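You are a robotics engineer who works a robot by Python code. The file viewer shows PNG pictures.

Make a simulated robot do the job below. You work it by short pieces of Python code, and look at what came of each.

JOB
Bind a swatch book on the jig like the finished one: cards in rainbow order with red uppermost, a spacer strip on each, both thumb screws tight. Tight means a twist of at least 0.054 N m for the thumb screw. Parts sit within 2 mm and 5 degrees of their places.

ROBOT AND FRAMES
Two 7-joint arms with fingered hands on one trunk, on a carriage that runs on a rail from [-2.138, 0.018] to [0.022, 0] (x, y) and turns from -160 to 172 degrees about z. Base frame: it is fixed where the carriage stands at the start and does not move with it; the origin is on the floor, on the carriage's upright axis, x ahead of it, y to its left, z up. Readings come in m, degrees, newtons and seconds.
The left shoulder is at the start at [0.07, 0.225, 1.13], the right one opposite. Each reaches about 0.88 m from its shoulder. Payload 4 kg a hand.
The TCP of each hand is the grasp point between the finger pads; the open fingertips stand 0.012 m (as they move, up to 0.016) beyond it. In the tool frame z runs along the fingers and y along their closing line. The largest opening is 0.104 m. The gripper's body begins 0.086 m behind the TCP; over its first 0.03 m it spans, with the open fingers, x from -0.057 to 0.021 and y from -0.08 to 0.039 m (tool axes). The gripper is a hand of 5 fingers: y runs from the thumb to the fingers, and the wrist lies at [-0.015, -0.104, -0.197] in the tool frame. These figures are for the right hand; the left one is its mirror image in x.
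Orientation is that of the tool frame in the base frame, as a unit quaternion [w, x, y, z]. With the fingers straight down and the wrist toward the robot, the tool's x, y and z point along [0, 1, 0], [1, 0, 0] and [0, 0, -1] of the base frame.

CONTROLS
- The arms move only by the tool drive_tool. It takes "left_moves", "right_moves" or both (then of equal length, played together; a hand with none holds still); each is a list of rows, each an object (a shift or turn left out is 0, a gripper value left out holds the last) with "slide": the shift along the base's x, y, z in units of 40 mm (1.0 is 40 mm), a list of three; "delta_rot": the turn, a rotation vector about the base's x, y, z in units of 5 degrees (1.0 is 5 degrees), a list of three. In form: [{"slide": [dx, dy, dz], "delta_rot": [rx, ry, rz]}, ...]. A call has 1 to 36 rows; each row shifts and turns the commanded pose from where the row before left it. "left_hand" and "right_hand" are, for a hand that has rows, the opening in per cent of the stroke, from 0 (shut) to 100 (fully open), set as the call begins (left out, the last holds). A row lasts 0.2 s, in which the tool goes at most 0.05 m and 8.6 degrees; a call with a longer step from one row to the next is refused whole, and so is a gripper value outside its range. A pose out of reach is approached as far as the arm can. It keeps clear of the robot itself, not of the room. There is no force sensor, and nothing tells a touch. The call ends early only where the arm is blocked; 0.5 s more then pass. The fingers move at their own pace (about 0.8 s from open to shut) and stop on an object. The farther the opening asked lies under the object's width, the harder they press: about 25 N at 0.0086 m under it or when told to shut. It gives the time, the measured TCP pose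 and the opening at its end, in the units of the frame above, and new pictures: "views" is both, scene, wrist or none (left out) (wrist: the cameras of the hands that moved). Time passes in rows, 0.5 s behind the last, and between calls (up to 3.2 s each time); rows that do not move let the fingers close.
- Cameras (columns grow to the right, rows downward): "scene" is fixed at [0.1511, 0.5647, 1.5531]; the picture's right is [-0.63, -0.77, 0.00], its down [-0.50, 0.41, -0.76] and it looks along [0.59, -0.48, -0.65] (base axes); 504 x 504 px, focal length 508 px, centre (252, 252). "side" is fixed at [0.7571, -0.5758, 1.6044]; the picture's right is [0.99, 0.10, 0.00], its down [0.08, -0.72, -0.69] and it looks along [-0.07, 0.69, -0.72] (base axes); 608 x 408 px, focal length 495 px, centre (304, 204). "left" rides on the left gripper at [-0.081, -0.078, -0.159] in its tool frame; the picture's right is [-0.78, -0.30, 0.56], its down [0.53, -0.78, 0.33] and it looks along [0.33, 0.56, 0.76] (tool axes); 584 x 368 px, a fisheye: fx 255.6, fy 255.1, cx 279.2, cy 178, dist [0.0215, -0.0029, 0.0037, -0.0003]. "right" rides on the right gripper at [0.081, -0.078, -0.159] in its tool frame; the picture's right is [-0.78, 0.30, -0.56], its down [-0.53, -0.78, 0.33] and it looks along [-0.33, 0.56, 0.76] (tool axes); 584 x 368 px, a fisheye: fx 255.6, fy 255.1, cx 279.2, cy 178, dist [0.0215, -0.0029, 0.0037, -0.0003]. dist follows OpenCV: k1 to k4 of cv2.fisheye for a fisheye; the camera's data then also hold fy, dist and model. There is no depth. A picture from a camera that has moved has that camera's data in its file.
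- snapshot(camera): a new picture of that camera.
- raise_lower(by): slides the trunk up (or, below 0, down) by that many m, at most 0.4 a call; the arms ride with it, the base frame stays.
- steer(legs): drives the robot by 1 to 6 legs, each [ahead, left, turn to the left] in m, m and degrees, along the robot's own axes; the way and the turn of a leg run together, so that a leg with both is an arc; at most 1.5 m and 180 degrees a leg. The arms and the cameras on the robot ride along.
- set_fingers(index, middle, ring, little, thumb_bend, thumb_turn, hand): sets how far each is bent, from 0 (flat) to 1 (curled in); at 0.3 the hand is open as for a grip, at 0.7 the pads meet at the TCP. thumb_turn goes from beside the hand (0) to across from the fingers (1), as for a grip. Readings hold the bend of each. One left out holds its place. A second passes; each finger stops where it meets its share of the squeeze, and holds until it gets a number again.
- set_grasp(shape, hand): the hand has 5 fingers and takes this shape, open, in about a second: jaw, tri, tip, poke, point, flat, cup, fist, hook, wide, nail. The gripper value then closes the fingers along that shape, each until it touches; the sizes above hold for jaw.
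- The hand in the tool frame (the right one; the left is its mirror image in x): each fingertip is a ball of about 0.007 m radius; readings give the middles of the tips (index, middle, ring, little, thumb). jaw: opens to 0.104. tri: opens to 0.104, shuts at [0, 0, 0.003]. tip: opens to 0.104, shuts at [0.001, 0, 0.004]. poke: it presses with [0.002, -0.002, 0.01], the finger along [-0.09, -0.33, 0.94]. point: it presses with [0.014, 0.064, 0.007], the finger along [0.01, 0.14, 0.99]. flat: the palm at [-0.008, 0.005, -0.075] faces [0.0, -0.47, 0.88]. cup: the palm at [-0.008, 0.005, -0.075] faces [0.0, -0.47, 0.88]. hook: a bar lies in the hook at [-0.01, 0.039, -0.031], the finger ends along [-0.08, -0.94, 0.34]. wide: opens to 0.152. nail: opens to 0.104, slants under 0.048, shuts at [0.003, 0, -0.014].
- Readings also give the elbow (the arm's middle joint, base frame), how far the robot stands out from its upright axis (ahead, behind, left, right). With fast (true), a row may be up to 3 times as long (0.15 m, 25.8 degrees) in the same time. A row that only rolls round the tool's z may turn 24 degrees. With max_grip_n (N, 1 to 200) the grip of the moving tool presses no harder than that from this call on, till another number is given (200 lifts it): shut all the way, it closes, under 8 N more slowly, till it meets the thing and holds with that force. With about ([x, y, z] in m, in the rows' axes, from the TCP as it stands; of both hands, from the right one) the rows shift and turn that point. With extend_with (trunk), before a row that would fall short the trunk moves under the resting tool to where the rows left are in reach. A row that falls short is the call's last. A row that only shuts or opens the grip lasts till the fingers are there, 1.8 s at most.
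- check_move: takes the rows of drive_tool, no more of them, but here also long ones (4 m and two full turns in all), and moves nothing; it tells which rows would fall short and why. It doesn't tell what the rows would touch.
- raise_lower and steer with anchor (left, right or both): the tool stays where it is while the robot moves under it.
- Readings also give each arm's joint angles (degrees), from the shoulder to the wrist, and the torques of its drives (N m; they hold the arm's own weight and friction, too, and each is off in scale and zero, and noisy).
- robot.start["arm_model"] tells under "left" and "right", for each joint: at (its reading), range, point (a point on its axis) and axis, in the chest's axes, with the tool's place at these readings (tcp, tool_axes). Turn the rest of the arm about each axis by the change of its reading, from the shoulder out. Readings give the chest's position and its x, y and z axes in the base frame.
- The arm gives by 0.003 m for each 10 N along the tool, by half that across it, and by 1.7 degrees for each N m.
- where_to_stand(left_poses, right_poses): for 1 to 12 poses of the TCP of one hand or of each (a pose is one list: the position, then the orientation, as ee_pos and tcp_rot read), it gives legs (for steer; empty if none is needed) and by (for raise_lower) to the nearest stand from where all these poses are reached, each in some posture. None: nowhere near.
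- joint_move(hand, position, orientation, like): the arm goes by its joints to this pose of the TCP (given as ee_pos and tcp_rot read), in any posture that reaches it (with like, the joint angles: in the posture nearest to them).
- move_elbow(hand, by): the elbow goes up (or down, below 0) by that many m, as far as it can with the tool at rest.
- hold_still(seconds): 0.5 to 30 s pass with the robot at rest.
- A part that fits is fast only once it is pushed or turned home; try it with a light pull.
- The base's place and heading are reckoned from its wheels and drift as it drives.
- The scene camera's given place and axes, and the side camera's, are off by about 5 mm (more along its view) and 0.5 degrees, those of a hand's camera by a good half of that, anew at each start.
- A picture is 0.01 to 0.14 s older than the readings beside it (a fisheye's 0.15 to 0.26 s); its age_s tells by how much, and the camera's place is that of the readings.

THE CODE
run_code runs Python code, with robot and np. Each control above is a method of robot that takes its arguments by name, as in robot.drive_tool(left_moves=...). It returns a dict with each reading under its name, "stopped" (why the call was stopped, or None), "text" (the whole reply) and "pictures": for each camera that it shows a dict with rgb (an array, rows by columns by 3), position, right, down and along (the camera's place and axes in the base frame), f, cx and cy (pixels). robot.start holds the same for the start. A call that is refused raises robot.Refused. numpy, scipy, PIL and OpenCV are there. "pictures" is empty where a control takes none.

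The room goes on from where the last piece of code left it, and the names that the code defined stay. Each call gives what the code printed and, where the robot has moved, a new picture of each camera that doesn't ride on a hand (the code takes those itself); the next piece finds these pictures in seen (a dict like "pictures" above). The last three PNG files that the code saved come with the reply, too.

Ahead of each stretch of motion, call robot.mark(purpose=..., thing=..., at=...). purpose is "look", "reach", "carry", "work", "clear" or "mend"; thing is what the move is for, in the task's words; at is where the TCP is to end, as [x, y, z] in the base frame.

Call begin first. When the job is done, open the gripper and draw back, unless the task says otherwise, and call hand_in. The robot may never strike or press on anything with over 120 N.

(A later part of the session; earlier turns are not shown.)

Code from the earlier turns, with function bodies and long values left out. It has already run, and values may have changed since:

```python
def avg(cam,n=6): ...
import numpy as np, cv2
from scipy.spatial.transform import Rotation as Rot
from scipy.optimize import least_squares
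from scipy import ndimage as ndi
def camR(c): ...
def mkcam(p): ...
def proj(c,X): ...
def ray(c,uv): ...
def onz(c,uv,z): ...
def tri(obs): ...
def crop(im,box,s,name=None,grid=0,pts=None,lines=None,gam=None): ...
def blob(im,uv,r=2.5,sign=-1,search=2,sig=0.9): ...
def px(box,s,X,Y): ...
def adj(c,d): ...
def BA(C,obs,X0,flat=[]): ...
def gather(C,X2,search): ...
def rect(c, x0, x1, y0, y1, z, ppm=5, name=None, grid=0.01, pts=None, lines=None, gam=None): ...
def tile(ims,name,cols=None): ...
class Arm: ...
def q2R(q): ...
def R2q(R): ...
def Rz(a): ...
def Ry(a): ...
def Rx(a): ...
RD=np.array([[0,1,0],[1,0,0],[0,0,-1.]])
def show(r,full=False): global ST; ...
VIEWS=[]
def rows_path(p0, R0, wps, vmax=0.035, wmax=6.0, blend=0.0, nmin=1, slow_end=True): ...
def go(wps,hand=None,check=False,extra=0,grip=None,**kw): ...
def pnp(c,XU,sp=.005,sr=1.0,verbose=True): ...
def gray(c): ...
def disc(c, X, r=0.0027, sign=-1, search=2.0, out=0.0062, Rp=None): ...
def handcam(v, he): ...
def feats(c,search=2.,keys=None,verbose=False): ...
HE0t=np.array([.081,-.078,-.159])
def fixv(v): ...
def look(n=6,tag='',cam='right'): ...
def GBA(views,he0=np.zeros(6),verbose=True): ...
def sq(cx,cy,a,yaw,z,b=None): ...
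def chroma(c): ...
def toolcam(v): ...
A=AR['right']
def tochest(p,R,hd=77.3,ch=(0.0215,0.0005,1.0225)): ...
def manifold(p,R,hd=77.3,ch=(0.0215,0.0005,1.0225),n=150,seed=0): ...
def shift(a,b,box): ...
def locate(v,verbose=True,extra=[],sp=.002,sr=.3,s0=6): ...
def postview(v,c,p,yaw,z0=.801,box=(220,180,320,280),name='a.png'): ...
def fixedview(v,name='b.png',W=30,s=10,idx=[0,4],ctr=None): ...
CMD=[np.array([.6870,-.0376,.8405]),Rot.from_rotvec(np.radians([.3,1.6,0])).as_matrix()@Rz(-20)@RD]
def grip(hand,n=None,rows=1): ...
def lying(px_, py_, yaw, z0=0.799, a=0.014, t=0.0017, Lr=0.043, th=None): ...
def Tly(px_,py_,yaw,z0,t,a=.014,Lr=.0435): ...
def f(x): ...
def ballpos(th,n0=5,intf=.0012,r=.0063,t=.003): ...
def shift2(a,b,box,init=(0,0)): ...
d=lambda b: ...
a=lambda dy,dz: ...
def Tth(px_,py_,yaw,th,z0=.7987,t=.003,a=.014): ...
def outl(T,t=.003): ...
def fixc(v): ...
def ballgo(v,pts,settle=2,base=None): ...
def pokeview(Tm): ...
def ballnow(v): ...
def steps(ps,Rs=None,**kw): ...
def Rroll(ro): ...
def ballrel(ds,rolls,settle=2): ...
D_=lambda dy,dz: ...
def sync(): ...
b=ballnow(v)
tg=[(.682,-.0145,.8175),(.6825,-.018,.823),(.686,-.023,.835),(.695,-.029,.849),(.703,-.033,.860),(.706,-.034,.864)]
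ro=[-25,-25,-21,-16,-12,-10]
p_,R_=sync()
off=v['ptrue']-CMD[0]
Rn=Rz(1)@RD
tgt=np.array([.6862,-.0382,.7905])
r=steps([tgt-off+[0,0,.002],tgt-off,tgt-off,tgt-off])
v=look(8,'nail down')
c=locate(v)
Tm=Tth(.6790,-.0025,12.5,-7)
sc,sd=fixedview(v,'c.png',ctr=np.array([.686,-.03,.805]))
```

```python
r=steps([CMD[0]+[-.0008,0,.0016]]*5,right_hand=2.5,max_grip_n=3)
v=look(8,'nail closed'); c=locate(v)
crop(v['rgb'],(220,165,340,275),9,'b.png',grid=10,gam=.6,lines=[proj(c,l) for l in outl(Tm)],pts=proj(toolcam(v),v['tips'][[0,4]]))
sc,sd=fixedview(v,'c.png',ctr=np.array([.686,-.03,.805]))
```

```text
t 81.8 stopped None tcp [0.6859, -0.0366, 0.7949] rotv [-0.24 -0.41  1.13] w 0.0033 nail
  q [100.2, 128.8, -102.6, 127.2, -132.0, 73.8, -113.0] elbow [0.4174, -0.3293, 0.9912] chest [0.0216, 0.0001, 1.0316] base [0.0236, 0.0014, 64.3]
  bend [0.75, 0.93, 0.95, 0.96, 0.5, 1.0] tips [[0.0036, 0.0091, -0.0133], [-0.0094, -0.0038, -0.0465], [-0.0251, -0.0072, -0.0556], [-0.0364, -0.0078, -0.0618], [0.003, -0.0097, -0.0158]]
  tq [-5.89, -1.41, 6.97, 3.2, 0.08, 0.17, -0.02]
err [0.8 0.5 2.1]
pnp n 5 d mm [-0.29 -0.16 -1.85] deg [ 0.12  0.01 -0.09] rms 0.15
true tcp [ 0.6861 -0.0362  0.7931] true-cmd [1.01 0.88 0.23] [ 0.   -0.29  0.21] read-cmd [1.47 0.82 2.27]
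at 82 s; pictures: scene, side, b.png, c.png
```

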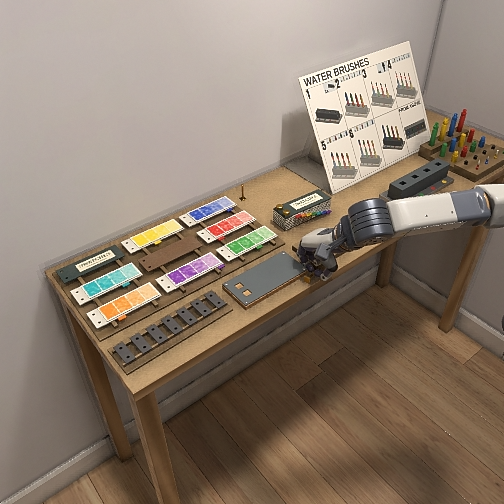

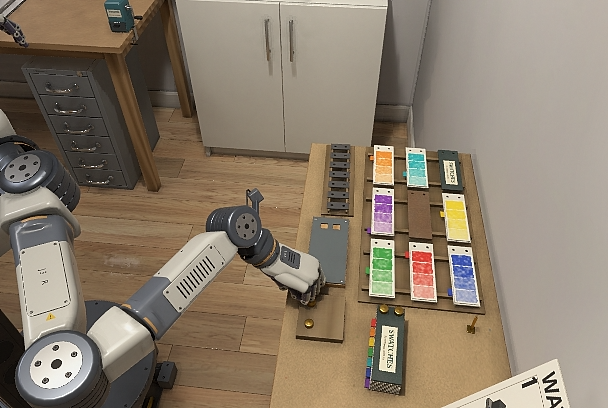

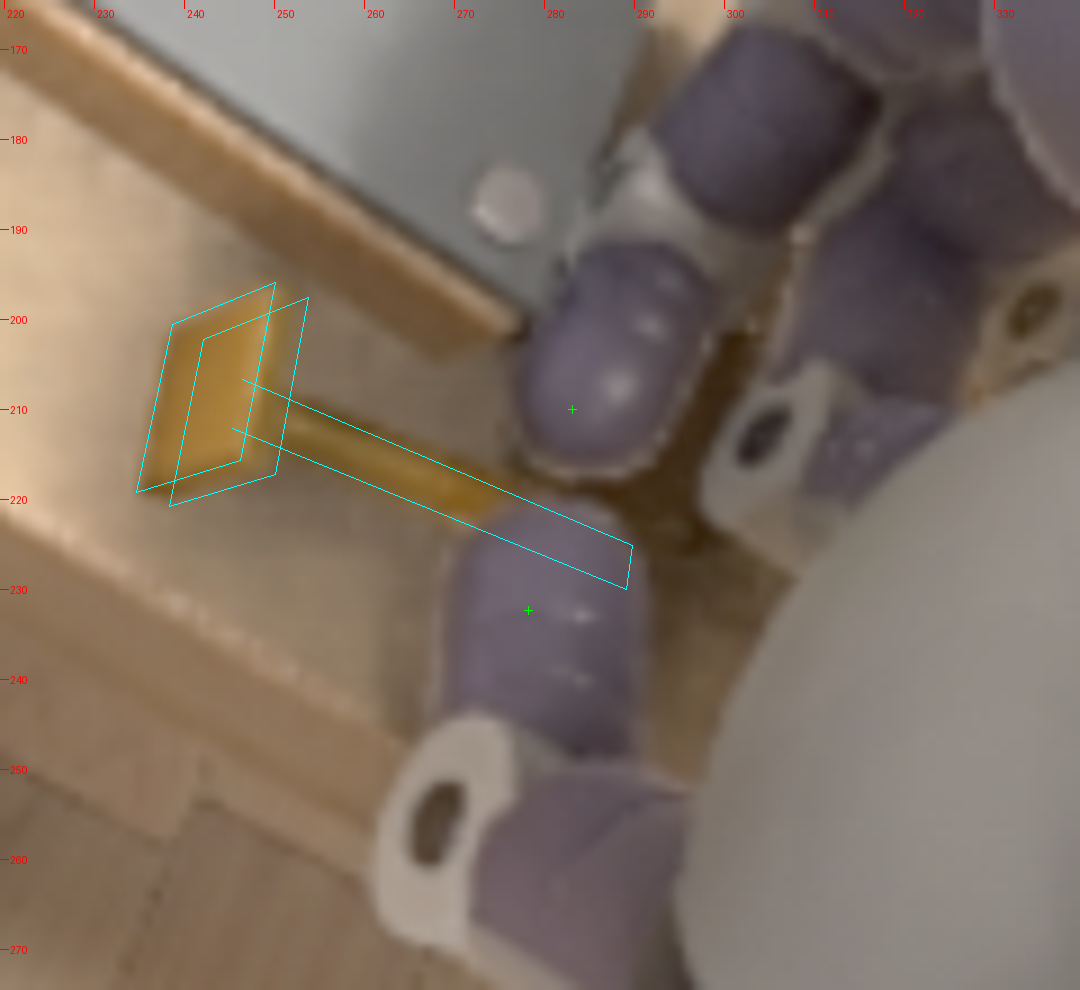

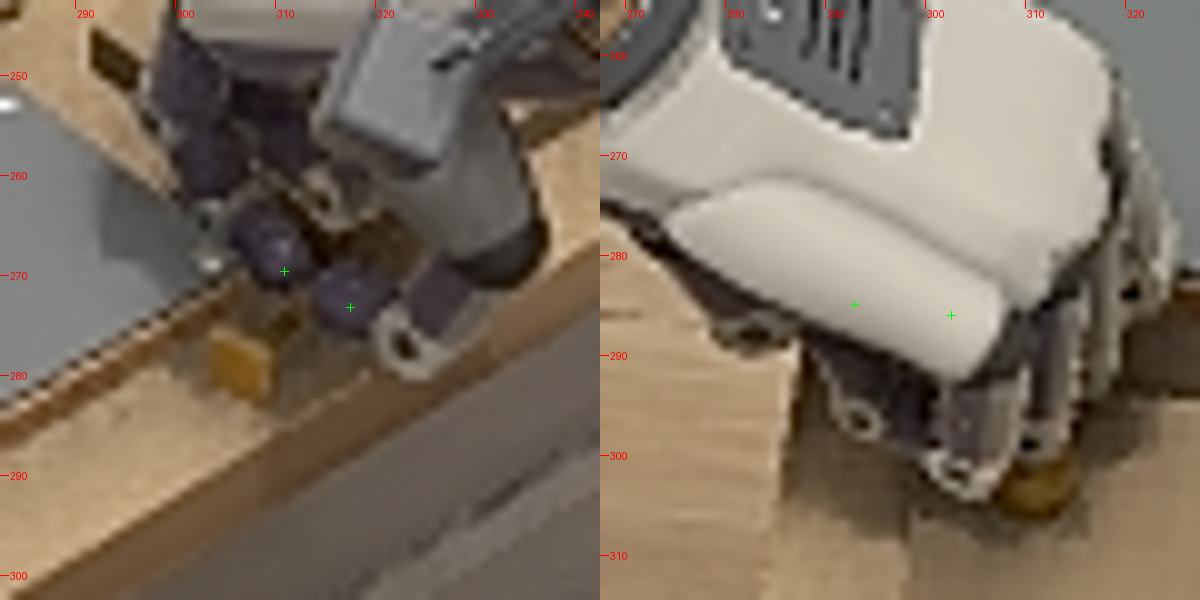

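```python
r=grip(0,4)
v=look(8,'nail shut'); c=locate(v)
crop(v['rgb'],(220,165,340,275),9,'b.png',grid=10,gam=.6,lines=[proj(c,l) for l in outl(Tm)],pts=proj(toolcam(v),v['tips'][[0,4]]))
sc,sd=fixedview(v,'c.png',ctr=np.array([.686,-.03,.805]))
```

```text
t 82.6 stopped None tcp [0.686, -0.0364, 0.7948] rotv [-0.24 -0.41  1.13] w 0.0005 nail
  q [100.2, 128.9, -102.6, 127.2, -131.9, 73.7, -113.0] elbow [0.4174, -0.3293, 0.9912] chest [0.0215, 0.0005, 1.0343] base [0.0236, 0.0014, 64.3]
  bend [0.75, 0.94, 0.96, 0.98, 0.5, 1.0] tips [[0.0042, 0.0071, -0.0132], [-0.0094, -0.0048, -0.0489], [-0.0249, -0.0073, -0.0565], [-0.0366, -0.0083, -0.0637], [0.0025, -0.0077, -0.0147]]
  tq [-5.95, -1.69, 7.57, 2.52, -0.17, 0.24, 0.0]
pnp n 6 d mm [-0.64 -0.24 -1.92] deg [ 0.16 -0.06 -0.13] rms 0.24
true tcp [ 0.686  -0.036   0.7929] true-cmd [0.86 1.06 0.03] [ 0.12 -0.31  0.17] read-cmd [1.52 1.02 2.09]
at 83 s; pictures: scene, side, b.png, c.png
```

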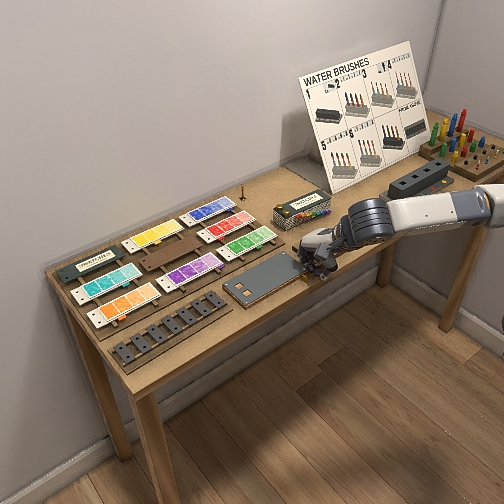

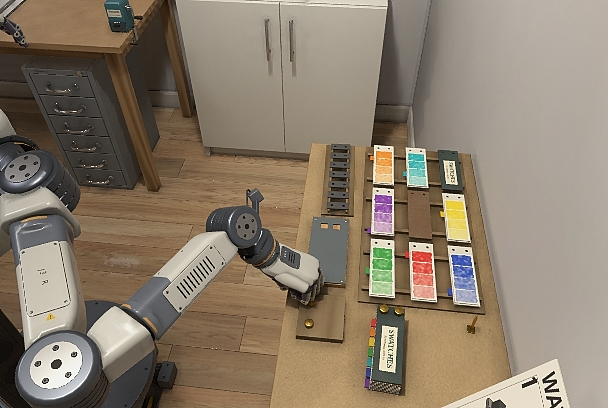

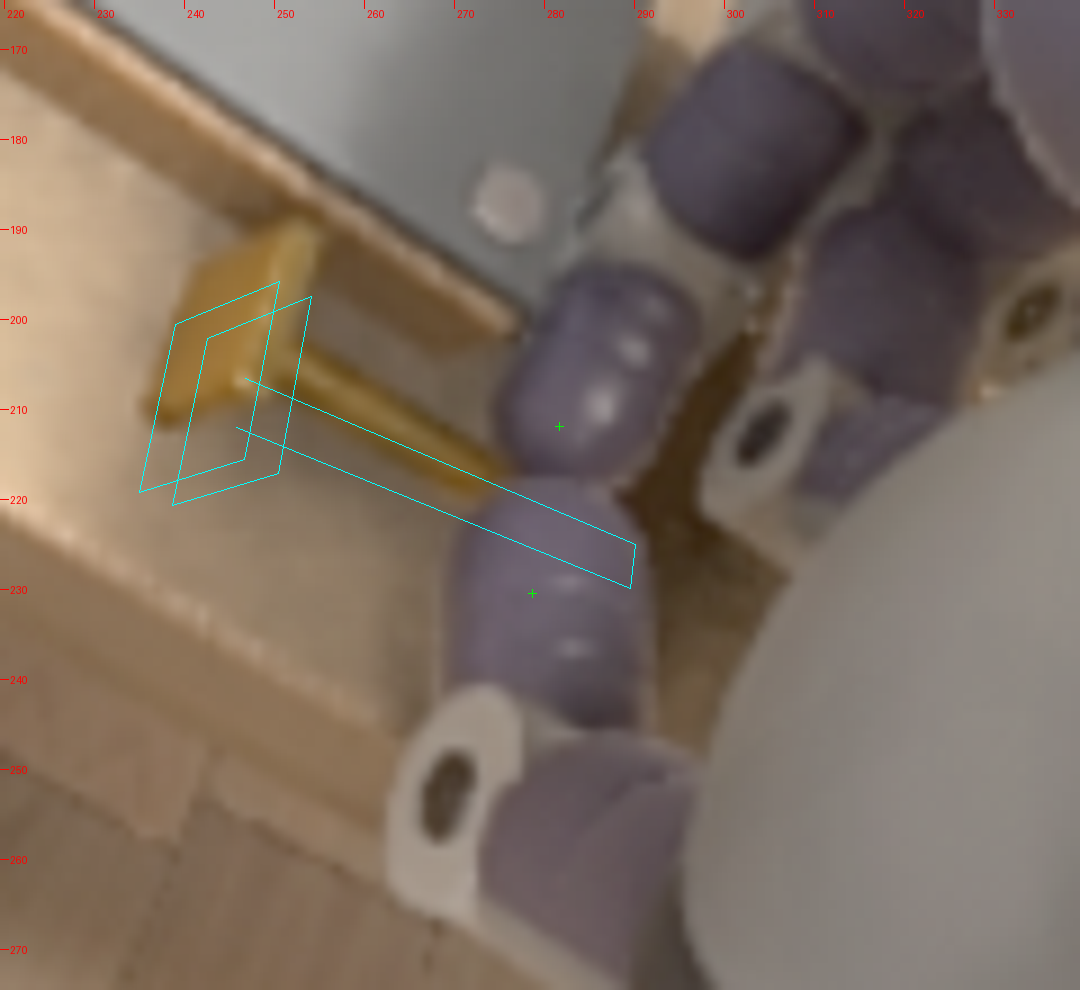

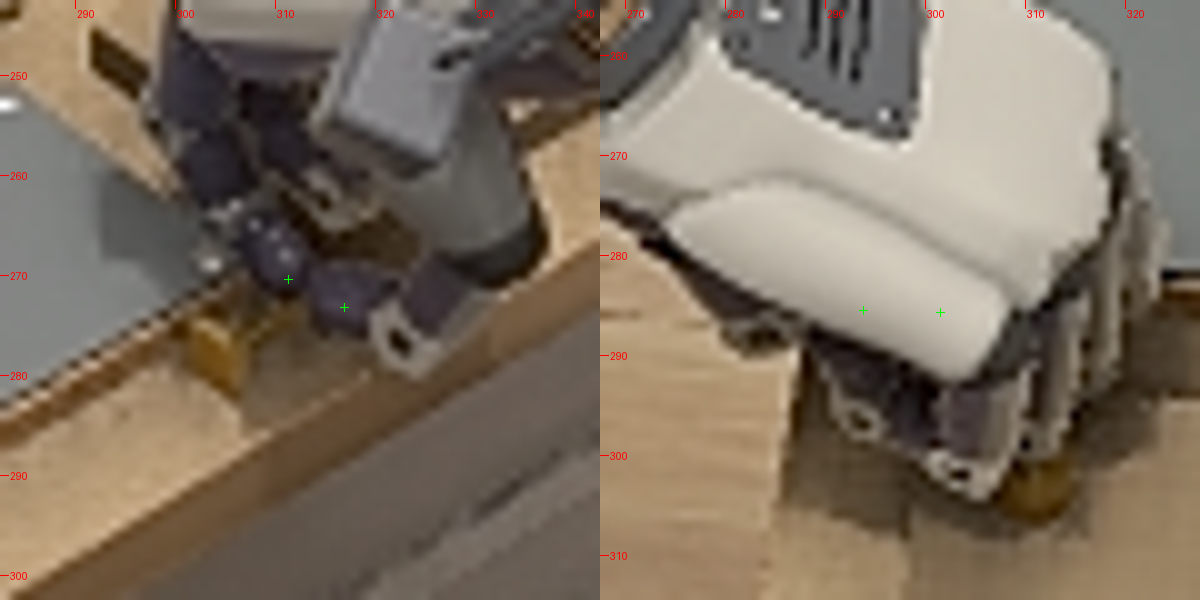

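```python
c0_=CMD[0].copy()
r=steps([c0_+[0,0,z] for z in (.002,.005,.009,.013,.015,.015,.015)])
v=look(8,'nail lift'); c=locate(v)
crop(v['rgb'],(215,165,335,275),9,'b.png',grid=10,gam=.6,lines=[proj(c,l) for l in outl(Tth(.685,-.002,3,-7))],pts=proj(toolcam(v),v['tips'][[0,4]]))
sc,sd=fixedview(v,'c.png',ctr=np.array([.686,-.03,.815]))
```

```text
t 84.1 stopped None tcp [0.6853, -0.0358, 0.8074] rotv [ 0.08 -0.08  1.13] w 0.0004 nail
  q [99.9, 128.8, -99.1, 127.6, -129.2, 76.0, -114.3] elbow [0.4206, -0.3312, 0.9923] chest [0.0201, -0.0004, 1.0274] base [0.0236, 0.0014, 64.3]
  bend [0.75, 0.97, 0.99, 1.0, 0.5, 1.0] tips [[0.0042, 0.0071, -0.0132], [-0.0084, -0.0039, -0.0532], [-0.0246, -0.0053, -0.0614], [-0.0364, -0.007, -0.0672], [0.0025, -0.0077, -0.0147]]
  tq [-4.96, -1.88, 9.58, 2.77, -0.93, -0.16, -0.01]
err [ 0.2  1.3 -0.4]
pnp n 8 d mm [-0.46  0.33 -0.67] deg [ 0.09 -0.03  0.05] rms 0.1
true tcp [ 0.6856 -0.036   0.806 ] true-cmd [ 0.51  1.03 -1.8 ] [ 0.17 -0.02  0.08] read-cmd [ 0.82  0.4  -1.05]
at 84 s; pictures: scene, side, b.png, c.png
```

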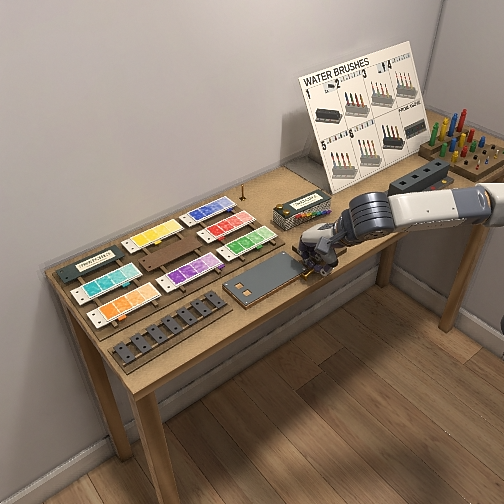

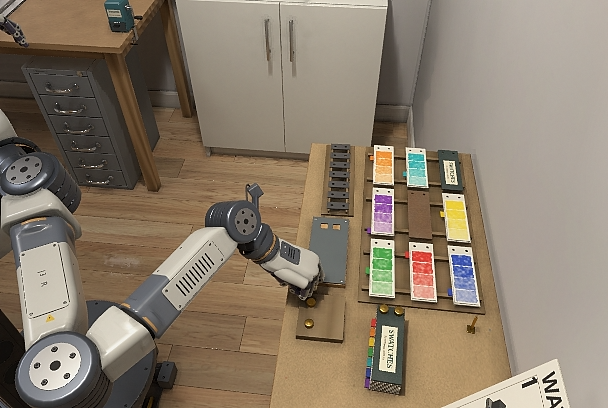

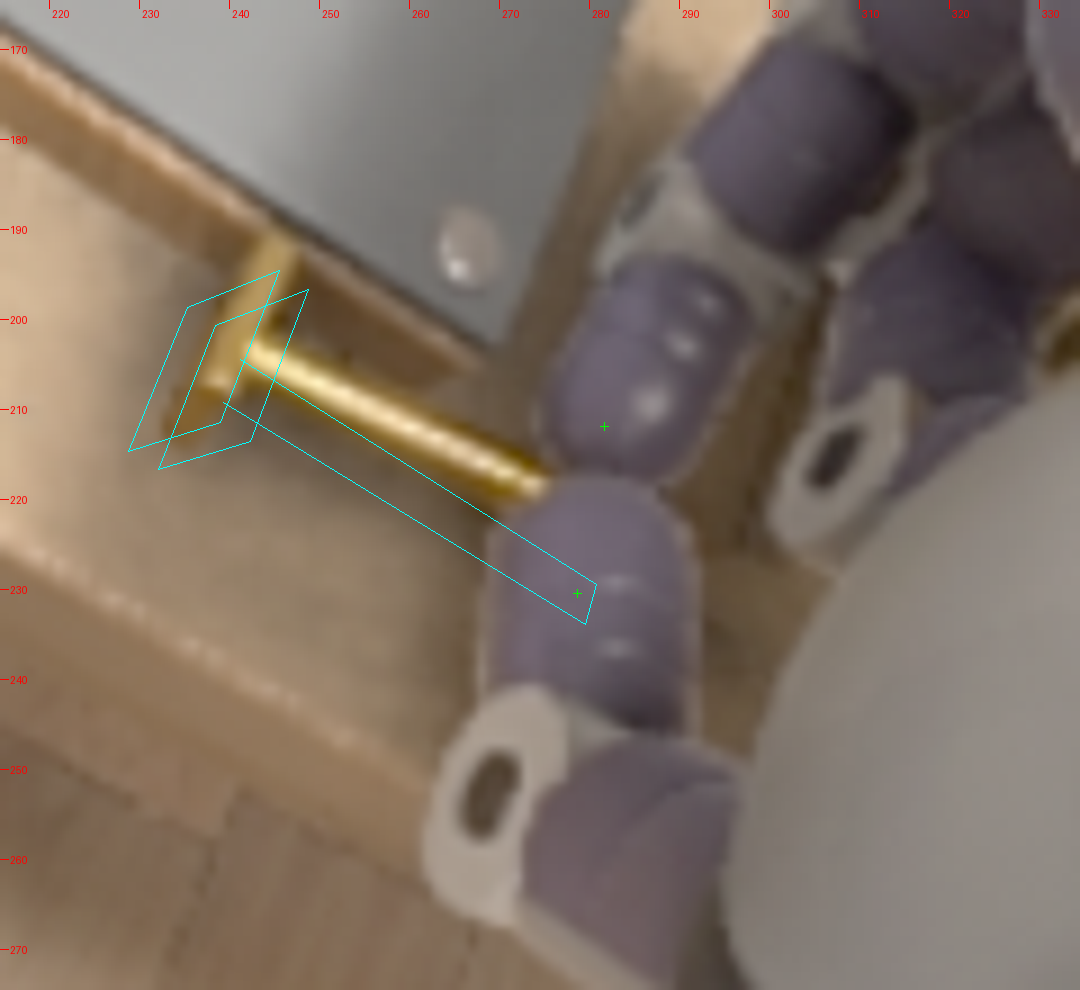

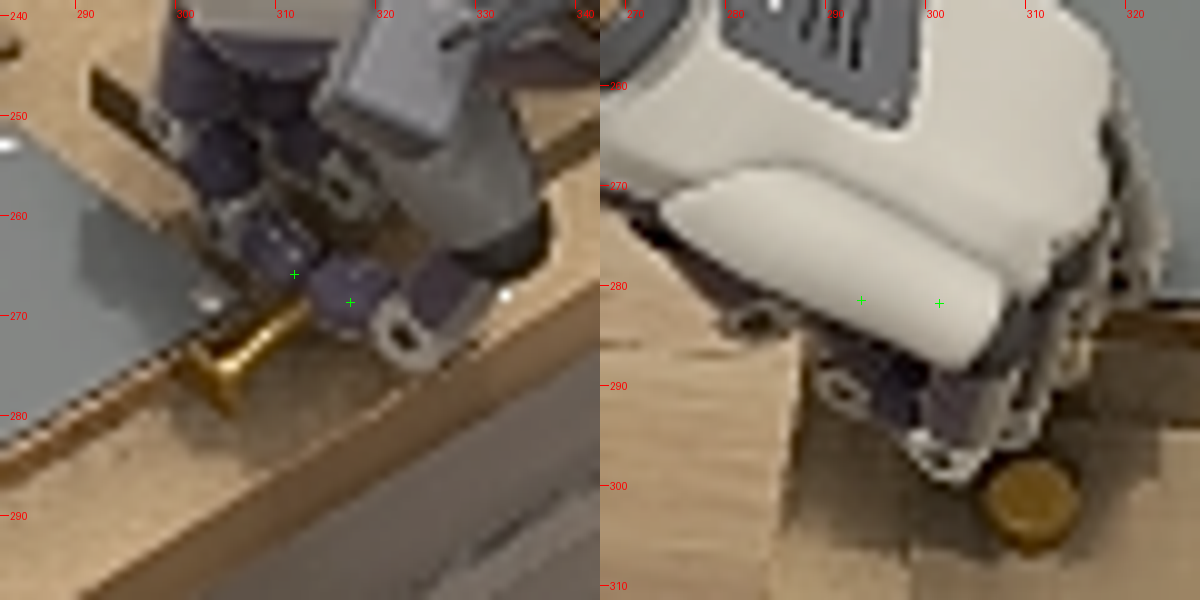

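```python
def fitrod(obs,x0,extra=None):
    # obs: list of (cam, uv, kind): kind 'line' = on the rod's axis, or a body point
    def f(x):
        T=Tth(x[0],x[1],x[2],x[3],z0=x[4]); r=[]
        for cam,uv,k,s in obs:
            if isinstance(k,str):
                a_,b_=proj(cam,T([[0,0,.005],[0,0,.03]])); d=(b_-a_)/np.linalg.norm(b_-a_); e=np.array(uv)-a_; r.append([(e[0]*d[1]-e[1]*d[0])/s])
            else: r.append((proj(cam,T(k))-uv)/s)
        r.append([(x[4]-.799)/.003]); return np.concatenate(r)
    s=least_squares(f,x0,x_scale=[.001,.001,1,1,.001]); print(s.x.round(4),s.fun.round(1),np.sqrt(np.diag(np.linalg.inv(s.jac.T@s.jac))).round(4)); return s.x
cf=fixc(v)
xr=fitrod([(cf,(244,205),'l',.3),(cf,(273,218.2),'l',.3),(sc,(305,275.3),'l',.4),(sc,(312.5,270.0),'l',.4),(cf,(236.5,207.6),[-.0065,.0065,0],.7),(cf,(232.5,214),[-.0065,-.0065,0],.7),(cf,(244.5,190),[.0065,.0065,0],.7),(sc,(305,280.2),[-.0065,-.0065,0],.6)],[.685,-.002,3,12,.799])
Tm=Tth(*xr[:4],z0=xr[4])
tile([crop(v['rgb'],(222,182,292,232),10,grid=5,gam=.5,lines=[proj(cf,l) for l in outl(Tm)]),crop(sc['rgb'],(294,258,324,284),19,grid=2,gam=.6,lines=[proj(sc,l) for l in outl(Tm)])],'a.png')
print('rod in tool',[(v['Rtrue'].T@(Tm([0,0,l])-v['ptrue'])).round(4) for l in (0.003,.03,.0435)])
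for ro in (-20,-40,-60,-70):
    R=Rx(ro)@CMD[1]; Bp=np.array([xr[0],xr[1],xr[4]]); p=Bp+Rx(ro)@(CMD[0]-Bp)
    q,e=A.ik(*tochest(p,R,64.3,(.021,0,1.028)),np.array(ST['right_joint angles'])); print(ro,p.round(3),q.round(0),round(e,4),'cam',(p+R@HE0t).round(3),'wrist',(p+R@[-.015,-.104,-.197]).round(3),'mcp',(p+R@[.024,.04,-.086]).round(3),'pip',(p+R@[.013,.048,-.04]).round(3),'thumb',(p+R@[.02,-.04,-.03]).round(3))
```

```text
[ 0.6862 -0.0025  2.0668 12.1499  0.8026] [-0.   0.3  0.8 -1.3  0.9 -1.1  0.4 -1.4 -1.1  1.6  1.2  0.9  1.2] [0.001  0.0009 1.5633 2.9168 0.002 ]
rod in tool [array([ 0.032 ,  0.0013, -0.004 ]), array([ 0.0057,  0.0017, -0.0098]), array([-0.0075,  0.0019, -0.0126])]
-20 [ 0.685 -0.033  0.819] [  93.  115.  -96.  127. -133.   95. -113.] 0.0 cam [0.606 0.096 0.941] wrist [0.581 0.018 1.01 ] mcp [0.725 0.019 0.892] pip [ 0.733 -0.007  0.852] thumb [ 0.645 -0.005  0.841]
-40 [ 0.685 -0.026  0.829] [  87.  102.  -95.  123. -137.  112. -116.] 0.0 cam [0.606 0.138 0.899] wrist [0.581 0.088 0.991] mcp [0.725 0.049 0.879] pip [0.733 0.011 0.851] thumb [0.645 0.008 0.839]
-60 [ 0.685 -0.015  0.835] [ -21.  107.   -6.  116. -125.  113. -107.] 0.0 cam [0.606 0.162 0.846] wrist [0.581 0.147 0.948] mcp [0.725 0.072 0.857] pip [0.733 0.026 0.843] thumb [0.645 0.02  0.833]
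-70 [ 0.685 -0.009  0.837] [ -38.  116.    2.  112. -119.  113. -106.] 0.0 cam [0.606 0.167 0.816] wrist [0.581 0.17  0.92 ] mcp [0.725 0.08  0.843] pip [0.733 0.033 0.838] thumb [0.645 0.025 0.829]
at 84 s; pictures: a.png
```

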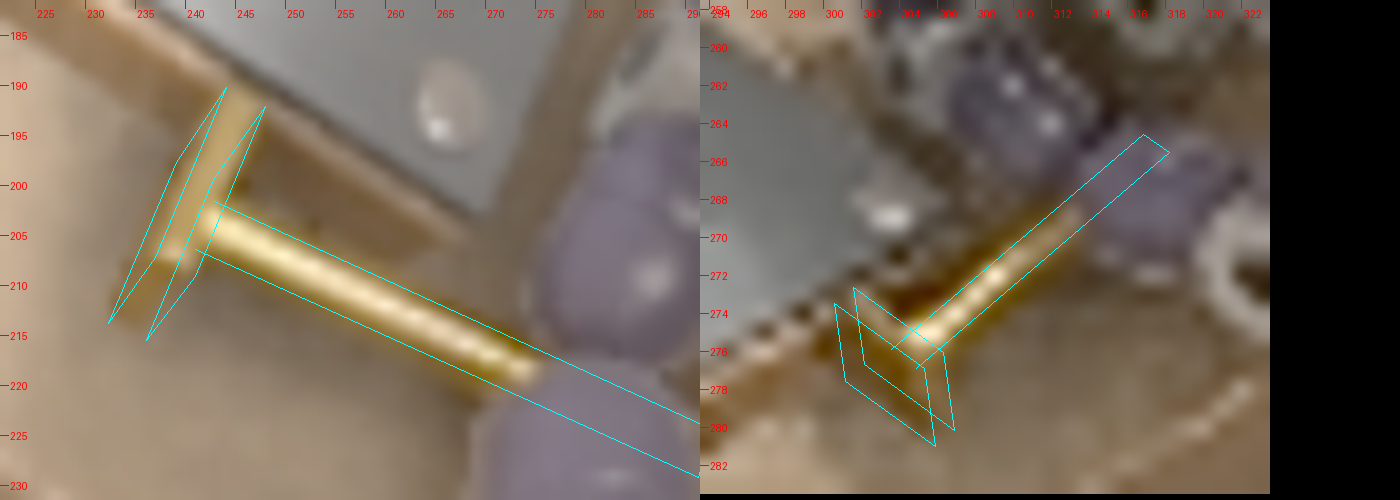

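```python
Bp=np.array([.6862,-.0025,.8010])-(v['ptrue']-CMD[0])
def arc(ro,yaw=0): 
    Q=Rz(yaw)@Rx(ro); return Bp+Q@(CMD[0]-Bp),Q@CMD[1]
def mkrows(poses):
    rows=[]; p,R=CMD
    for q,Rn in poses: rows.append({'slide':[float(a) for a in (np.array(q)-p)/.04],'delta_rot':[float(a) for a in np.degrees(Rot.from_matrix(Rn@R.T).as_rotvec())/5]}); p,R=np.array(q),Rn
    return rows
for yw in (0,15):
    rr=robot.check_move(right_moves=mkrows([arc(-3*i,yw*i/20) for i in range(1,21)])); print(rr['text'])
    p,R=arc(-60,yw)
    for a_,m,q,el in manifold(p,R,64.3,(.021,0,1.028),n=150):
        if q[5]>0 and q[4]<0: print('  ',round(a_),round(m),q.round(0),el.round(2))
```

```text
every row is in reach
right fingertips at the last pose, as now bent (base frame): [[0.692, -0.002, 0.837], [0.681, 0.026, 0.868], [0.68, 0.025, 0.886], [0.679, 0.024, 0.899], [0.677, -0.001, 0.839]]
   -66 8 [ 103.  -15.  118.  116.  -10.   13. -146.] [0.33 0.29 1.09]
   -63 9 [ 105.  -14.  120.  116.  -21.   14. -136.] [0.34 0.29 1.1 ]
   -62 10 [ 105.  -13.  120.  116.  -24.   14. -134.] [0.34 0.29 1.11]
   -60 11 [ 107.  -12.  122.  116.  -30.   15. -128.] [0.34 0.28 1.11]
   -41 13 [119.  -3. 134. 116. -68.  28. -98.] [0.38 0.24 1.18]
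   -32 8 [125.   3. 139. 116. -77.  36. -93.] [0.41 0.21 1.21]
   -30 7 [125.   4. 140. 116. -78.  37. -93.] [0.41 0.21 1.21]
   -17 0 [132.  13. 147. 116. -86.  49. -90.] [0.44 0.16 1.24]
   11 0 [-37. 147. -22. 116. -99.  73. -91.] [0.51 0.05 1.24]
   11 0 [-37. 147. -22. 116. -99.  73. -91.] [0.51 0.05 1.24]
   11 0 [-37. 147. -22. 116. -99.  73. -91.] [0.51 0.05 1.24]
   14 2 [ -36.  145.  -21.  116. -100.   75.  -92.] [0.51 0.04 1.24]
   49 10 [ -24.  116.   -9.  116. -118.  105. -102.] [ 0.56 -0.1   1.16]
   58 4 [ -21.  109.   -7.  116. -124.  111. -106.] [ 0.57 -0.12  1.12]
   63 0 [ -20.  105.   -5.  116. -128.  115. -109.] [ 0.57 -0.13  1.1 ]
   63 0 [ -20.  105.   -5.  116. -128.  115. -109.] [ 0.57 -0.13  1.1 ]
   64 0 [ -20.  105.   -5.  116. -128.  115. -109.] [ 0.57 -0.13  1.1 ]
   64 0 [ -20.  105.   -5.  116. -128.  115. -109.] [ 0.57 -0.13  1.1 ]
every row is in reach
right fingertips at the last pose, as now bent (base frame): [[0.692, -0.001, 0.837], [0.674, 0.024, 0.868], [0.673, 0.022, 0.886], [0.672, 0.022, 0.899], [0.677, -0.003, 0.839]]
   -67 0 [ 102.  -17.  117.  126. -164.    8.    3.] [0.32 0.29 1.09]
   -67 0 [ 102.  -17.  117.  126. -164.    8.    3.] [0.32 0.29 1.09]
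   -67 0 [ 102.  -17.  117.  126. -164.    8.    2.] [0.32 0.29 1.09]
   -67 1 [ 103.  -17.  118.  126. -163.    8.    1.] [0.32 0.29 1.09]
   -65 7 [ 104.  -16.  119.  126. -154.    9.   -8.] [0.32 0.29 1.1 ]
   -15 1 [ 135.   14.  146.  126. -112.   49.  -75.] [0.44 0.14 1.25]
   11 0 [ -33.  147.  -26.  126. -117.   70.  -86.] [0.5  0.03 1.25]
   11 0 [ -33.  147.  -26.  126. -117.   70.  -86.] [0.5  0.03 1.25]
   11 1 [ -32.  146.  -25.  126. -117.   71.  -87.] [0.5  0.03 1.25]
   56 11 [  -8.  111.  -23.  126. -135.  104. -110.] [ 0.56 -0.14  1.14]
   69 3 [  14.  100.  -37.  126. -144.  112. -120.] [ 0.56 -0.18  1.08]
   74 1 [  33.   97.  -53.  126. -147.  114. -124.] [ 0.56 -0.19  1.06]
   76 0 [  42.   97.  -61.  126. -148.  115. -125.] [ 0.56 -0.19  1.05]
   76 0 [  42.   97.  -61.  126. -148.  115. -125.] [ 0.56 -0.19  1.05]
   76 0 [  42.   97.  -61.  126. -148.  115. -125.] [ 0.56 -0.19  1.05]
   76 0 [  42.   97.  -61.  126. -148.  115. -125.] [ 0.56 -0.19  1.05]
   76 0 [  42.   97.  -61.  126. -148.  115. -125.] [ 0.56 -0.19  1.05]
   76 0 [  42.   97.  -61.  126. -148.  115. -125.] [ 0.56 -0.19  1.05]
   76 0 [  42.   97.  -61.  126. -148.  115. -125.] [ 0.56 -0.19  1.05]
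   76 0 [  42.   97.  -61.  126. -148.  115. -125.] [ 0.56 -0.19  1.05]
   76 0 [  42.   97.  -61.  126. -148.  115. -125.] [ 0.56 -0.19  1.05]
   76 0 [  42.   97.  -61.  126. -148.  115. -125.] [ 0.56 -0.19  1.05]
at 84 s; pictures: scene, side
```

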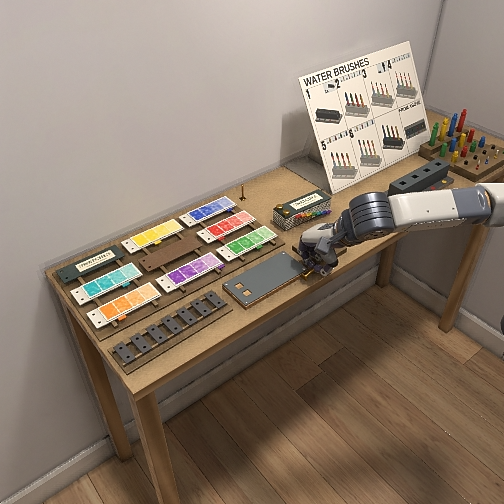

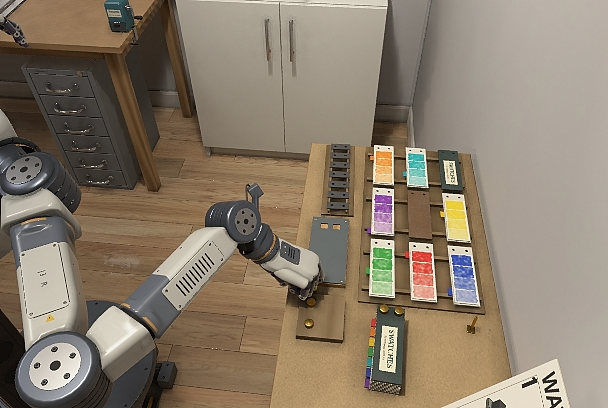

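```python
r=robot.move_elbow(hand='right',by=0.21); show(r)
p_,R_=sync()
poses=[arc(-x) for x in (1,3,6,10,14,18,22,26,29,31,32,32,32)]
r=steps([p for p,R in poses],[R for p,R in poses])
v=look(8,'nail roll1'); c=locate(v); sd=look(4,cam='side')
Tm=Tth(.6862,-.0025,2,45,z0=.800)
tile([crop(v['rgb'],(222,182,302,242),9,grid=5,gam=.5,lines=[proj(fixc(v),l) for l in outl(Tm)]),crop(sd['rgb'],(275,250,320,295),12,grid=5,gam=.6,lines=[proj(sd,l) for l in outl(Tm)])],'a.png')
```

```text
t 86.5 stopped None tcp [0.6872, -0.037, 0.8066] rotv [ 0.16 -0.16  1.13] w 0.0004 nail
  q [37.7, 131.7, -73.0, 127.4, -126.9, 42.4, -84.8] elbow [0.4378, -0.2613, 1.2005] chest [0.0205, -0.0003, 1.0295] base [0.0236, 0.0014, 64.3]
  bend [0.75, 0.97, 0.99, 1.0, 0.5, 1.0] tips [[0.0042, 0.0071, -0.0132], [-0.0084, -0.0039, -0.0532], [-0.0246, -0.0053, -0.0614], [-0.0364, -0.007, -0.0672], [0.0025, -0.0077, -0.0147]]
  tq [-1.95, 7.98, 7.6, -0.44, -0.54, 0.15, 0.01]
cmd by check [ 0.685  -0.0367  0.8079] mine [ 0.6851 -0.0371  0.8078]
t 89.1 stopped None tcp [0.6863, -0.0288, 0.8247] rotv [-32.     0.     0.98] w 0.0003 nail
  q [15.3, 120.1, -43.8, 124.9, -120.4, 80.4, -94.6] elbow [0.5108, -0.1901, 1.1869] chest [0.0205, -0.0001, 1.0295] base [0.0236, 0.0014, 64.3]
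  bend [0.75, 0.97, 0.99, 1.0, 0.5, 1.0] tips [[0.0042, 0.0071, -0.0132], [-0.0084, -0.0039, -0.0532], [-0.0246, -0.0053, -0.0614], [-0.0364, -0.007, -0.0672], [0.0025, -0.0077, -0.0147]]
  tq [2.42, 9.3, 7.86, 0.33, -0.83, 0.64, -0.07]
err [ 1.2  0.5 -0.1]
pnp n 3 d mm [-0.04 -0.95 -2.03] deg [ 0.23 -0.06  0.04] rms 0.3
true tcp [ 0.6855 -0.0286  0.8219] true-cmd [ 0.4   0.66 -2.91] [ 0.33 -0.4   0.18] read-cmd [ 0.23  1.18 -0.36]
at 89 s; pictures: scene, side, a.png
```

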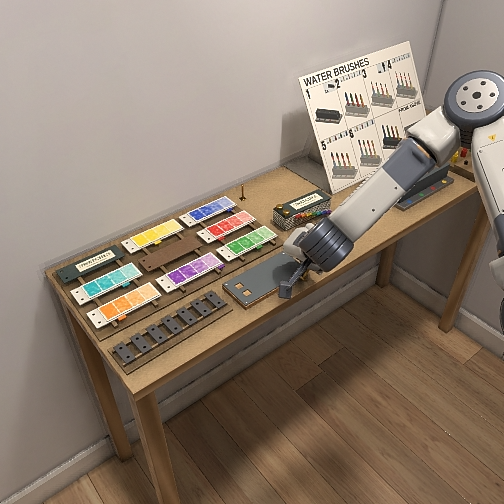

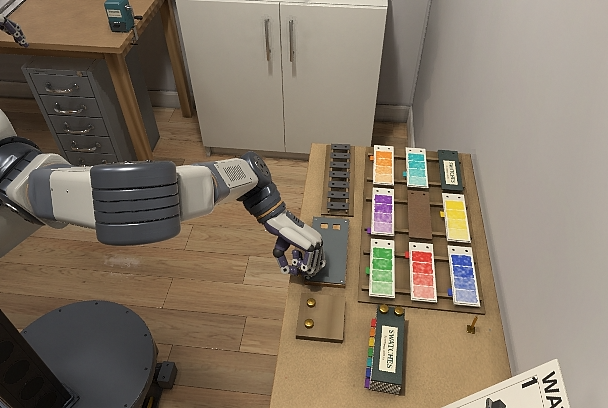

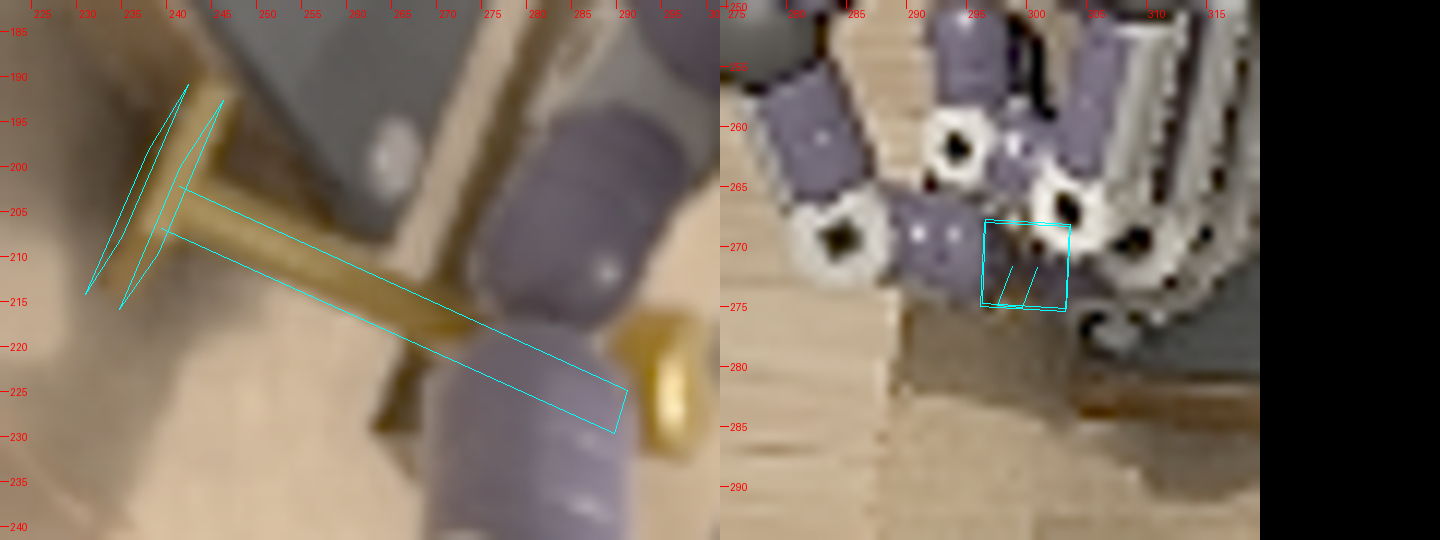

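```python
Btool=v['Rtrue'].T@(np.array([.6862,-.0025,.801])-v['ptrue']); print(Btool)
HD=64.3; CH=(.021,0,1.029)
def summ(p,R,n=160,hd=None):
    M=manifold(p,R,hd or HD,CH,n=n); last=-999
    for a_,m,q,el in M:
        if q[5]>0 and m>0.5 and abs(a_-last)>7: print('  ',round(a_),round(m),q.round(0),el.round(2)); last=a_
for px_ in (.7235,.7495):
  for ro in (-65,):
    R=Rx(ro)@RD; p=np.array([px_,.1145,.8095])-R@Btool; print('place',px_,ro,p.round(3),'cam',(p+R@HE0t).round(3)); summ(p,R)
for yw,px_ in ((90,.7495),(-90,.7235)):
    R=Rz(yw)@RD; print('post2 yaw',yw); summ(np.array([px_,.1215,.806]),R)
```

```text
[0.03322017 0.00122119 0.0040784 ]
place 0.7235 -65 [0.722 0.104 0.841] cam [0.644 0.282 0.835]
   -179 12 [ 33.  13.  20.  92. 105. 102. 160.] [0.41 0.1  0.76]
   -170 13 [ 35.   7.  26.  92.  99.  95. 159.] [0.39 0.13 0.76]
   -163 14 [ 38.   2.  32.  92.  94.  90. 158.] [0.37 0.15 0.77]
   -144 13 [ 46.  -8.  45.  92.  81.  76. 159.] [0.34 0.21 0.8 ]
   -132 10 [ 52. -13.  55.  92.  72.  67. 161.] [0.32 0.24 0.83]
   -121 6 [ 60. -17.  65.  92.  63.  60. 165.] [0.31 0.26 0.87]
   -113 4 [ 65. -19.  72.  92.  56.  55. 168.] [0.3  0.28 0.9 ]
   -73 5 [  94.  -18.  111.   92.    3.   39. -156.] [0.32 0.3  1.05]
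   -55 11 [ 105.  -12.  127.   92.  -23.   42. -137.] [0.34 0.28 1.11]
   -30 1 [ 117.    0.  146.   92.  -54.   53. -117.] [0.4  0.24 1.17]
   22 2 [ -52.  145.    1.   92.  -94.   90. -106.] [0.53 0.09 1.18]
   56 1 [ 118.   58. -146.   92. -119.  114. -113.] [0.58 0.   1.1 ]
place 0.7495 -65 [0.748 0.104 0.841] cam [0.67  0.282 0.835]
   -179 10 [ 35.  15.  21.  87. 106. 100. 162.] [0.43 0.11 0.77]
   -170 11 [ 38.   9.  28.  87. 100.  93. 161.] [0.41 0.13 0.78]
   -143 11 [ 49.  -5.  47.  87.  81.  74. 161.] [0.36 0.21 0.81]
   -132 9 [ 55. -10.  57.  87.  72.  67. 163.] [0.34 0.24 0.84]
   -121 6 [ 61. -13.  66.  87.  63.  60. 166.] [0.33 0.26 0.87]
   -114 3 [ 65. -15.  72.  87.  56.  55. 169.] [0.33 0.27 0.9 ]
   -79 8 [  89.  -15.  105.   87.   13.   41. -164.] [0.33 0.3  1.02]
   -67 10 [  97.  -13.  116.   87.   -5.   41. -151.] [0.35 0.29 1.06]
   -48 15 [ 108.   -5.  132.   87.  -34.   45. -132.] [0.38 0.27 1.12]
   -29 1 [ 116.    4.  146.   87.  -55.   55. -119.] [0.42 0.23 1.16]
   25 5 [ -54.  142.    3.   87.  -97.   91. -110.] [0.54 0.08 1.17]
   55 1 [ 116.   57. -146.   87. -120.  111. -117.] [0.58 0.01 1.1 ]
post2 yaw 90
   -97 1 [ 83.  17.  89.  85. 128. 114.  60.] [0.5  0.2  0.99]
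   -80 11 [ 94.  18.  98.  85. 114. 104.  53.] [0.5  0.2  1.05]
   -69 18 [102.  19. 104.  85. 106.  97.  51.] [0.51 0.19 1.09]
   -59 25 [109.  21. 109.  85.  98.  90.  49.] [0.51 0.17 1.12]
   -45 31 [118.  25. 116.  85.  88.  80.  49.] [0.51 0.14 1.16]
   -31 24 [127.  29. 123.  85.  78.  71.  50.] [0.52 0.1  1.19]
   -19 1 [-46. 146. -52.  85.  68.  63.  52.] [0.52 0.06 1.21]
   -6 14 [143.  39. 133.  85.  56.  55.  57.] [0.53 0.01 1.22]
   6 10 [150.  45. 137.  85.  44.  48.  64.] [ 0.53 -0.03  1.22]
   21 6 [160.  52. 141.  85.  25.  43.  76.] [ 0.54 -0.08  1.21]
   30 4 [166.  57. 142.  85.  11.  41.  85.] [ 0.54 -0.11  1.2 ]
   71 44 [ 37. 103. -54.  85. -47.  50. 123.] [ 0.55 -0.2   1.08]
   78 44 [ 58. 100. -69.  85. -55.  54. 128.] [ 0.54 -0.21  1.06]
   87 41 [ 89.  99. -94.  85. -63.  59. 131.] [ 0.54 -0.21  1.03]
   94 2 [-64.  79.  65.  85. -69.  63. 134.] [ 0.54 -0.21  1.  ]
   103 25 [-41.  76.  49.  85. -76.  69. 136.] [ 0.54 -0.21  0.97]
   117 6 [ 162.  111. -141.   85.  -87.   79.  137.] [ 0.54 -0.19  0.92]
   160 8 [  16.   47.   42.   85. -119.  107.  131.] [ 0.52 -0.08  0.82]
   169 2 [  22.   43.   45.   85. -127.  113.  127.] [ 0.52 -0.05  0.81]
post2 yaw -90
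   -142 1 [  57.    6.   50.   82.   94.  114. -108.] [0.42 0.2  0.86]
   -119 16 [  70.   -2.   68.   82.   77.   99. -107.] [0.4  0.25 0.92]
   -112 20 [  74.   -3.   74.   82.   72.   94. -105.] [0.4  0.26 0.94]
   -103 18 [  79.   -5.   81.   82.   65.   88. -103.] [0.39 0.27 0.97]
   -92 18 [  87.   -5.   90.   82.   57.   82. -100.] [0.39 0.28 1.01]
   -64 21 [104.  -2. 113.  82.  33.  69. -86.] [0.41 0.26 1.1 ]
   -51 24 [111.   2. 123.  82.  20.  65. -77.] [0.42 0.24 1.14]
   -42 18 [116.   6. 129.  82.  10.  63. -71.] [0.43 0.22 1.16]
   -20 2 [126.  16. 145.  82. -14.  64. -54.] [0.47 0.17 1.2 ]
   20 6 [-44. 141.  -9.  82. -52.  78. -31.] [0.53 0.05 1.2 ]
   36 17 [-43. 130.   3.  82. -65.  88. -25.] [0.56 0.   1.18]
   47 20 [-44. 123.  13.  82. -73.  95. -22.] [ 0.57 -0.02  1.15]
   56 15 [-48. 118.  22.  82. -79. 100. -21.] [ 0.58 -0.04  1.13]
   64 1 [ 127.   67. -146.   82.  -85.  106.  -20.] [ 0.59 -0.05  1.1 ]
   76 2 [ 113.   72. -125.   82.  -93.  113.  -20.] [ 0.59 -0.07  1.07]
at 89 s; pictures: none, as the robot has not moved
```

```python
lib6=r'''
def edgefind(c,P0,P1,inside,n=None,W=3.0,trim=.12,chan=None,pol=0,first=False,thr=6):
    # returns 3D sample params t, image points and normals (pointing away from 'inside') of an edge near the segment
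    P0=np.array(P0,float);P1=np.array(P1,float); a,b=proj(c,np.array([P0,P1])); Lp=np.linalg.norm(b-a)
    n=n or int(np.clip(Lp/2.5,2,30)); ts=np.linspace(trim,1-trim,n); X=P0+ts[:,None]*(P1-P0); U=proj(c,X)
    T=proj(c,X+(P1-P0)*1e-3)-U; T/=np.linalg.norm(T,axis=1)[:,None]; N=np.stack([-T[:,1],T[:,0]],1)
    N*=np.sign(np.sum(N*(U-proj(c,X+(np.array(inside)-(P0+P1)/2)*.05)),1))[:,None]
    im=c['f32']; s=np.arange(-W-1,W+1.01,.25); out=[]
    for t,u,nn,tt,x in zip(ts,U,N,T,X):
        if (x-c['t'])@c['R'][2]<.01 or not(W+2<u[0]<im.shape[1]-W-3 and W+2<u[1]<im.shape[0]-W-3): continue
        Q=u+s[:,None,None]*nn+np.array([-.8,0,.8])[None,:,None]*tt
        pr=cv2.remap(im,Q[...,0].astype(np.float32),Q[...,1].astype(np.float32),cv2.INTER_CUBIC).mean(1)
        if chan is not None: pr=(pr@np.array(chan,float))[:,None]
        g=ndi.gaussian_filter1d(pr,1.6,axis=0,order=1)*4
        m=np.linalg.norm(g,axis=1) if pol==0 else np.maximum(pol*g.mean(1),0)
        m2=m*np.exp(-.5*(s/(W*.8))**2); i=np.argmax(m2[3:-3])+3
        while 0<i<len(m)-1 and (m[i+1]>m[i] or m[i-1]>m[i]): i+=1 if m[i+1]>m[i] else -1
        if i<2 or i>len(m)-3 or m[i]<thr: continue
        d=.5*(m[i-1]-m[i+1])/(m[i-1]-2*m[i]+m[i+1]-1e-9); out.append((t,u+(s[i]+.25*d)*nn,nn,m[i]))
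    return out
'''
open('lib.py','a').write(lib6); exec(lib6)
def jigsegs(g):
    cx,cy,yaw,z,a,Lx,y0,y1,xo=g; R=Rz(yaw); o=np.array([cx,cy,z]); S={}
    for nm,dx in (('n',-.013),('f',.013)):
        q=sq(dx,0,a,0,0)@R.T+o
        for i in range(4): S[nm+str(i)]=(q[i],q[i+1],q[:4].mean(0))
    q=np.array([[xo+Lx/2,y0,0],[xo+Lx/2,y1,0],[xo-Lx/2,y1,0],[xo-Lx/2,y0,0],[xo+Lx/2,y0,0]])@R.T+o
    for i in range(4): S['p'+str(i)]=(q[i],q[i+1],q[:4].mean(0))
    return S
JG=np.array([.7365,.1215,-.3,.8125,.0153,.078,.024,-.145,0])
good=[x for x in VIEWS if len(x.get('obs',{}))>=8 and x['tag'] not in ('at p1',)]
print([(x['tag'],len(x['obs'])) for x in good])
for it in range(3):
    S=jigsegs(JG); E=[]
    for x in good:
        for k,(p0,p1,ins) in S.items():
            if k[0]=='p' and (x['tag'].startswith('nail') or k=='p1'): continue
            far=k[1] in '03' and k[0]!='p'
            for t,u,nn,m in edgefind(x['pnp'],p0,p1,ins,W=2.5 if it==0 else 1.5,trim=.25 if k[0]!='p' else .05,chan=(1/3,1/3,1/3) if far else (-.5,0,.5),pol=1,thr=4): E.append((x['pnp'],k,t,u,nn))
    def f(g):
        S=jigsegs(g); return np.array([(proj(c_,S[k][0]+t*(S[k][1]-S[k][0]))-u)@nn for c_,k,t,u,nn in E]+[(g[7]+.145)*1000])
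    s=least_squares(f,JG,x_scale=[.001,.001,.1]+[.001]*6,loss='soft_l1',f_scale=.3); JG=s.x; print(JG.round(4),len(E),np.median(np.abs(s.fun)).round(2))
print({k:np.median([e for e,o in zip(s.fun,E) if o[1]==k]).round(2) for k in S if any(o[1]==k for o in E)})
S=jigsegs(JG); tile([rect(x['pnp'],.69,.785,.10,.155,JG[3],7,grid=.01,lines=[s_[:2] for s_ in S.values()]) for x in good[2:8]],'a.png',3)
```

```text
[('after turn', 36), ('tip open', 32), ('hover p1', 18), ('dragged', 11), ('dragged2', 11), ('pre-steer', 12), ('nail open', 13), ('nail hover', 10), ('nail lift', 8)]
[ 0.7373  0.1217 -0.382   0.813   0.0149  0.078   0.024  -0.145   0.    ] 353 0.12
[ 0.7373  0.1217 -0.3414  0.813   0.0149  0.078   0.024  -0.145   0.    ] 343 0.12
[ 0.7373  0.1217 -0.3394  0.813   0.0149  0.078   0.024  -0.145   0.    ] 343 0.12
{'n0': 0.16, 'n1': -0.09, 'n2': -0.06, 'n3': -0.11, 'f0': 0.01, 'f1': -0.09, 'f2': 0.17, 'f3': -0.08}
at 89 s; pictures: a.png
```

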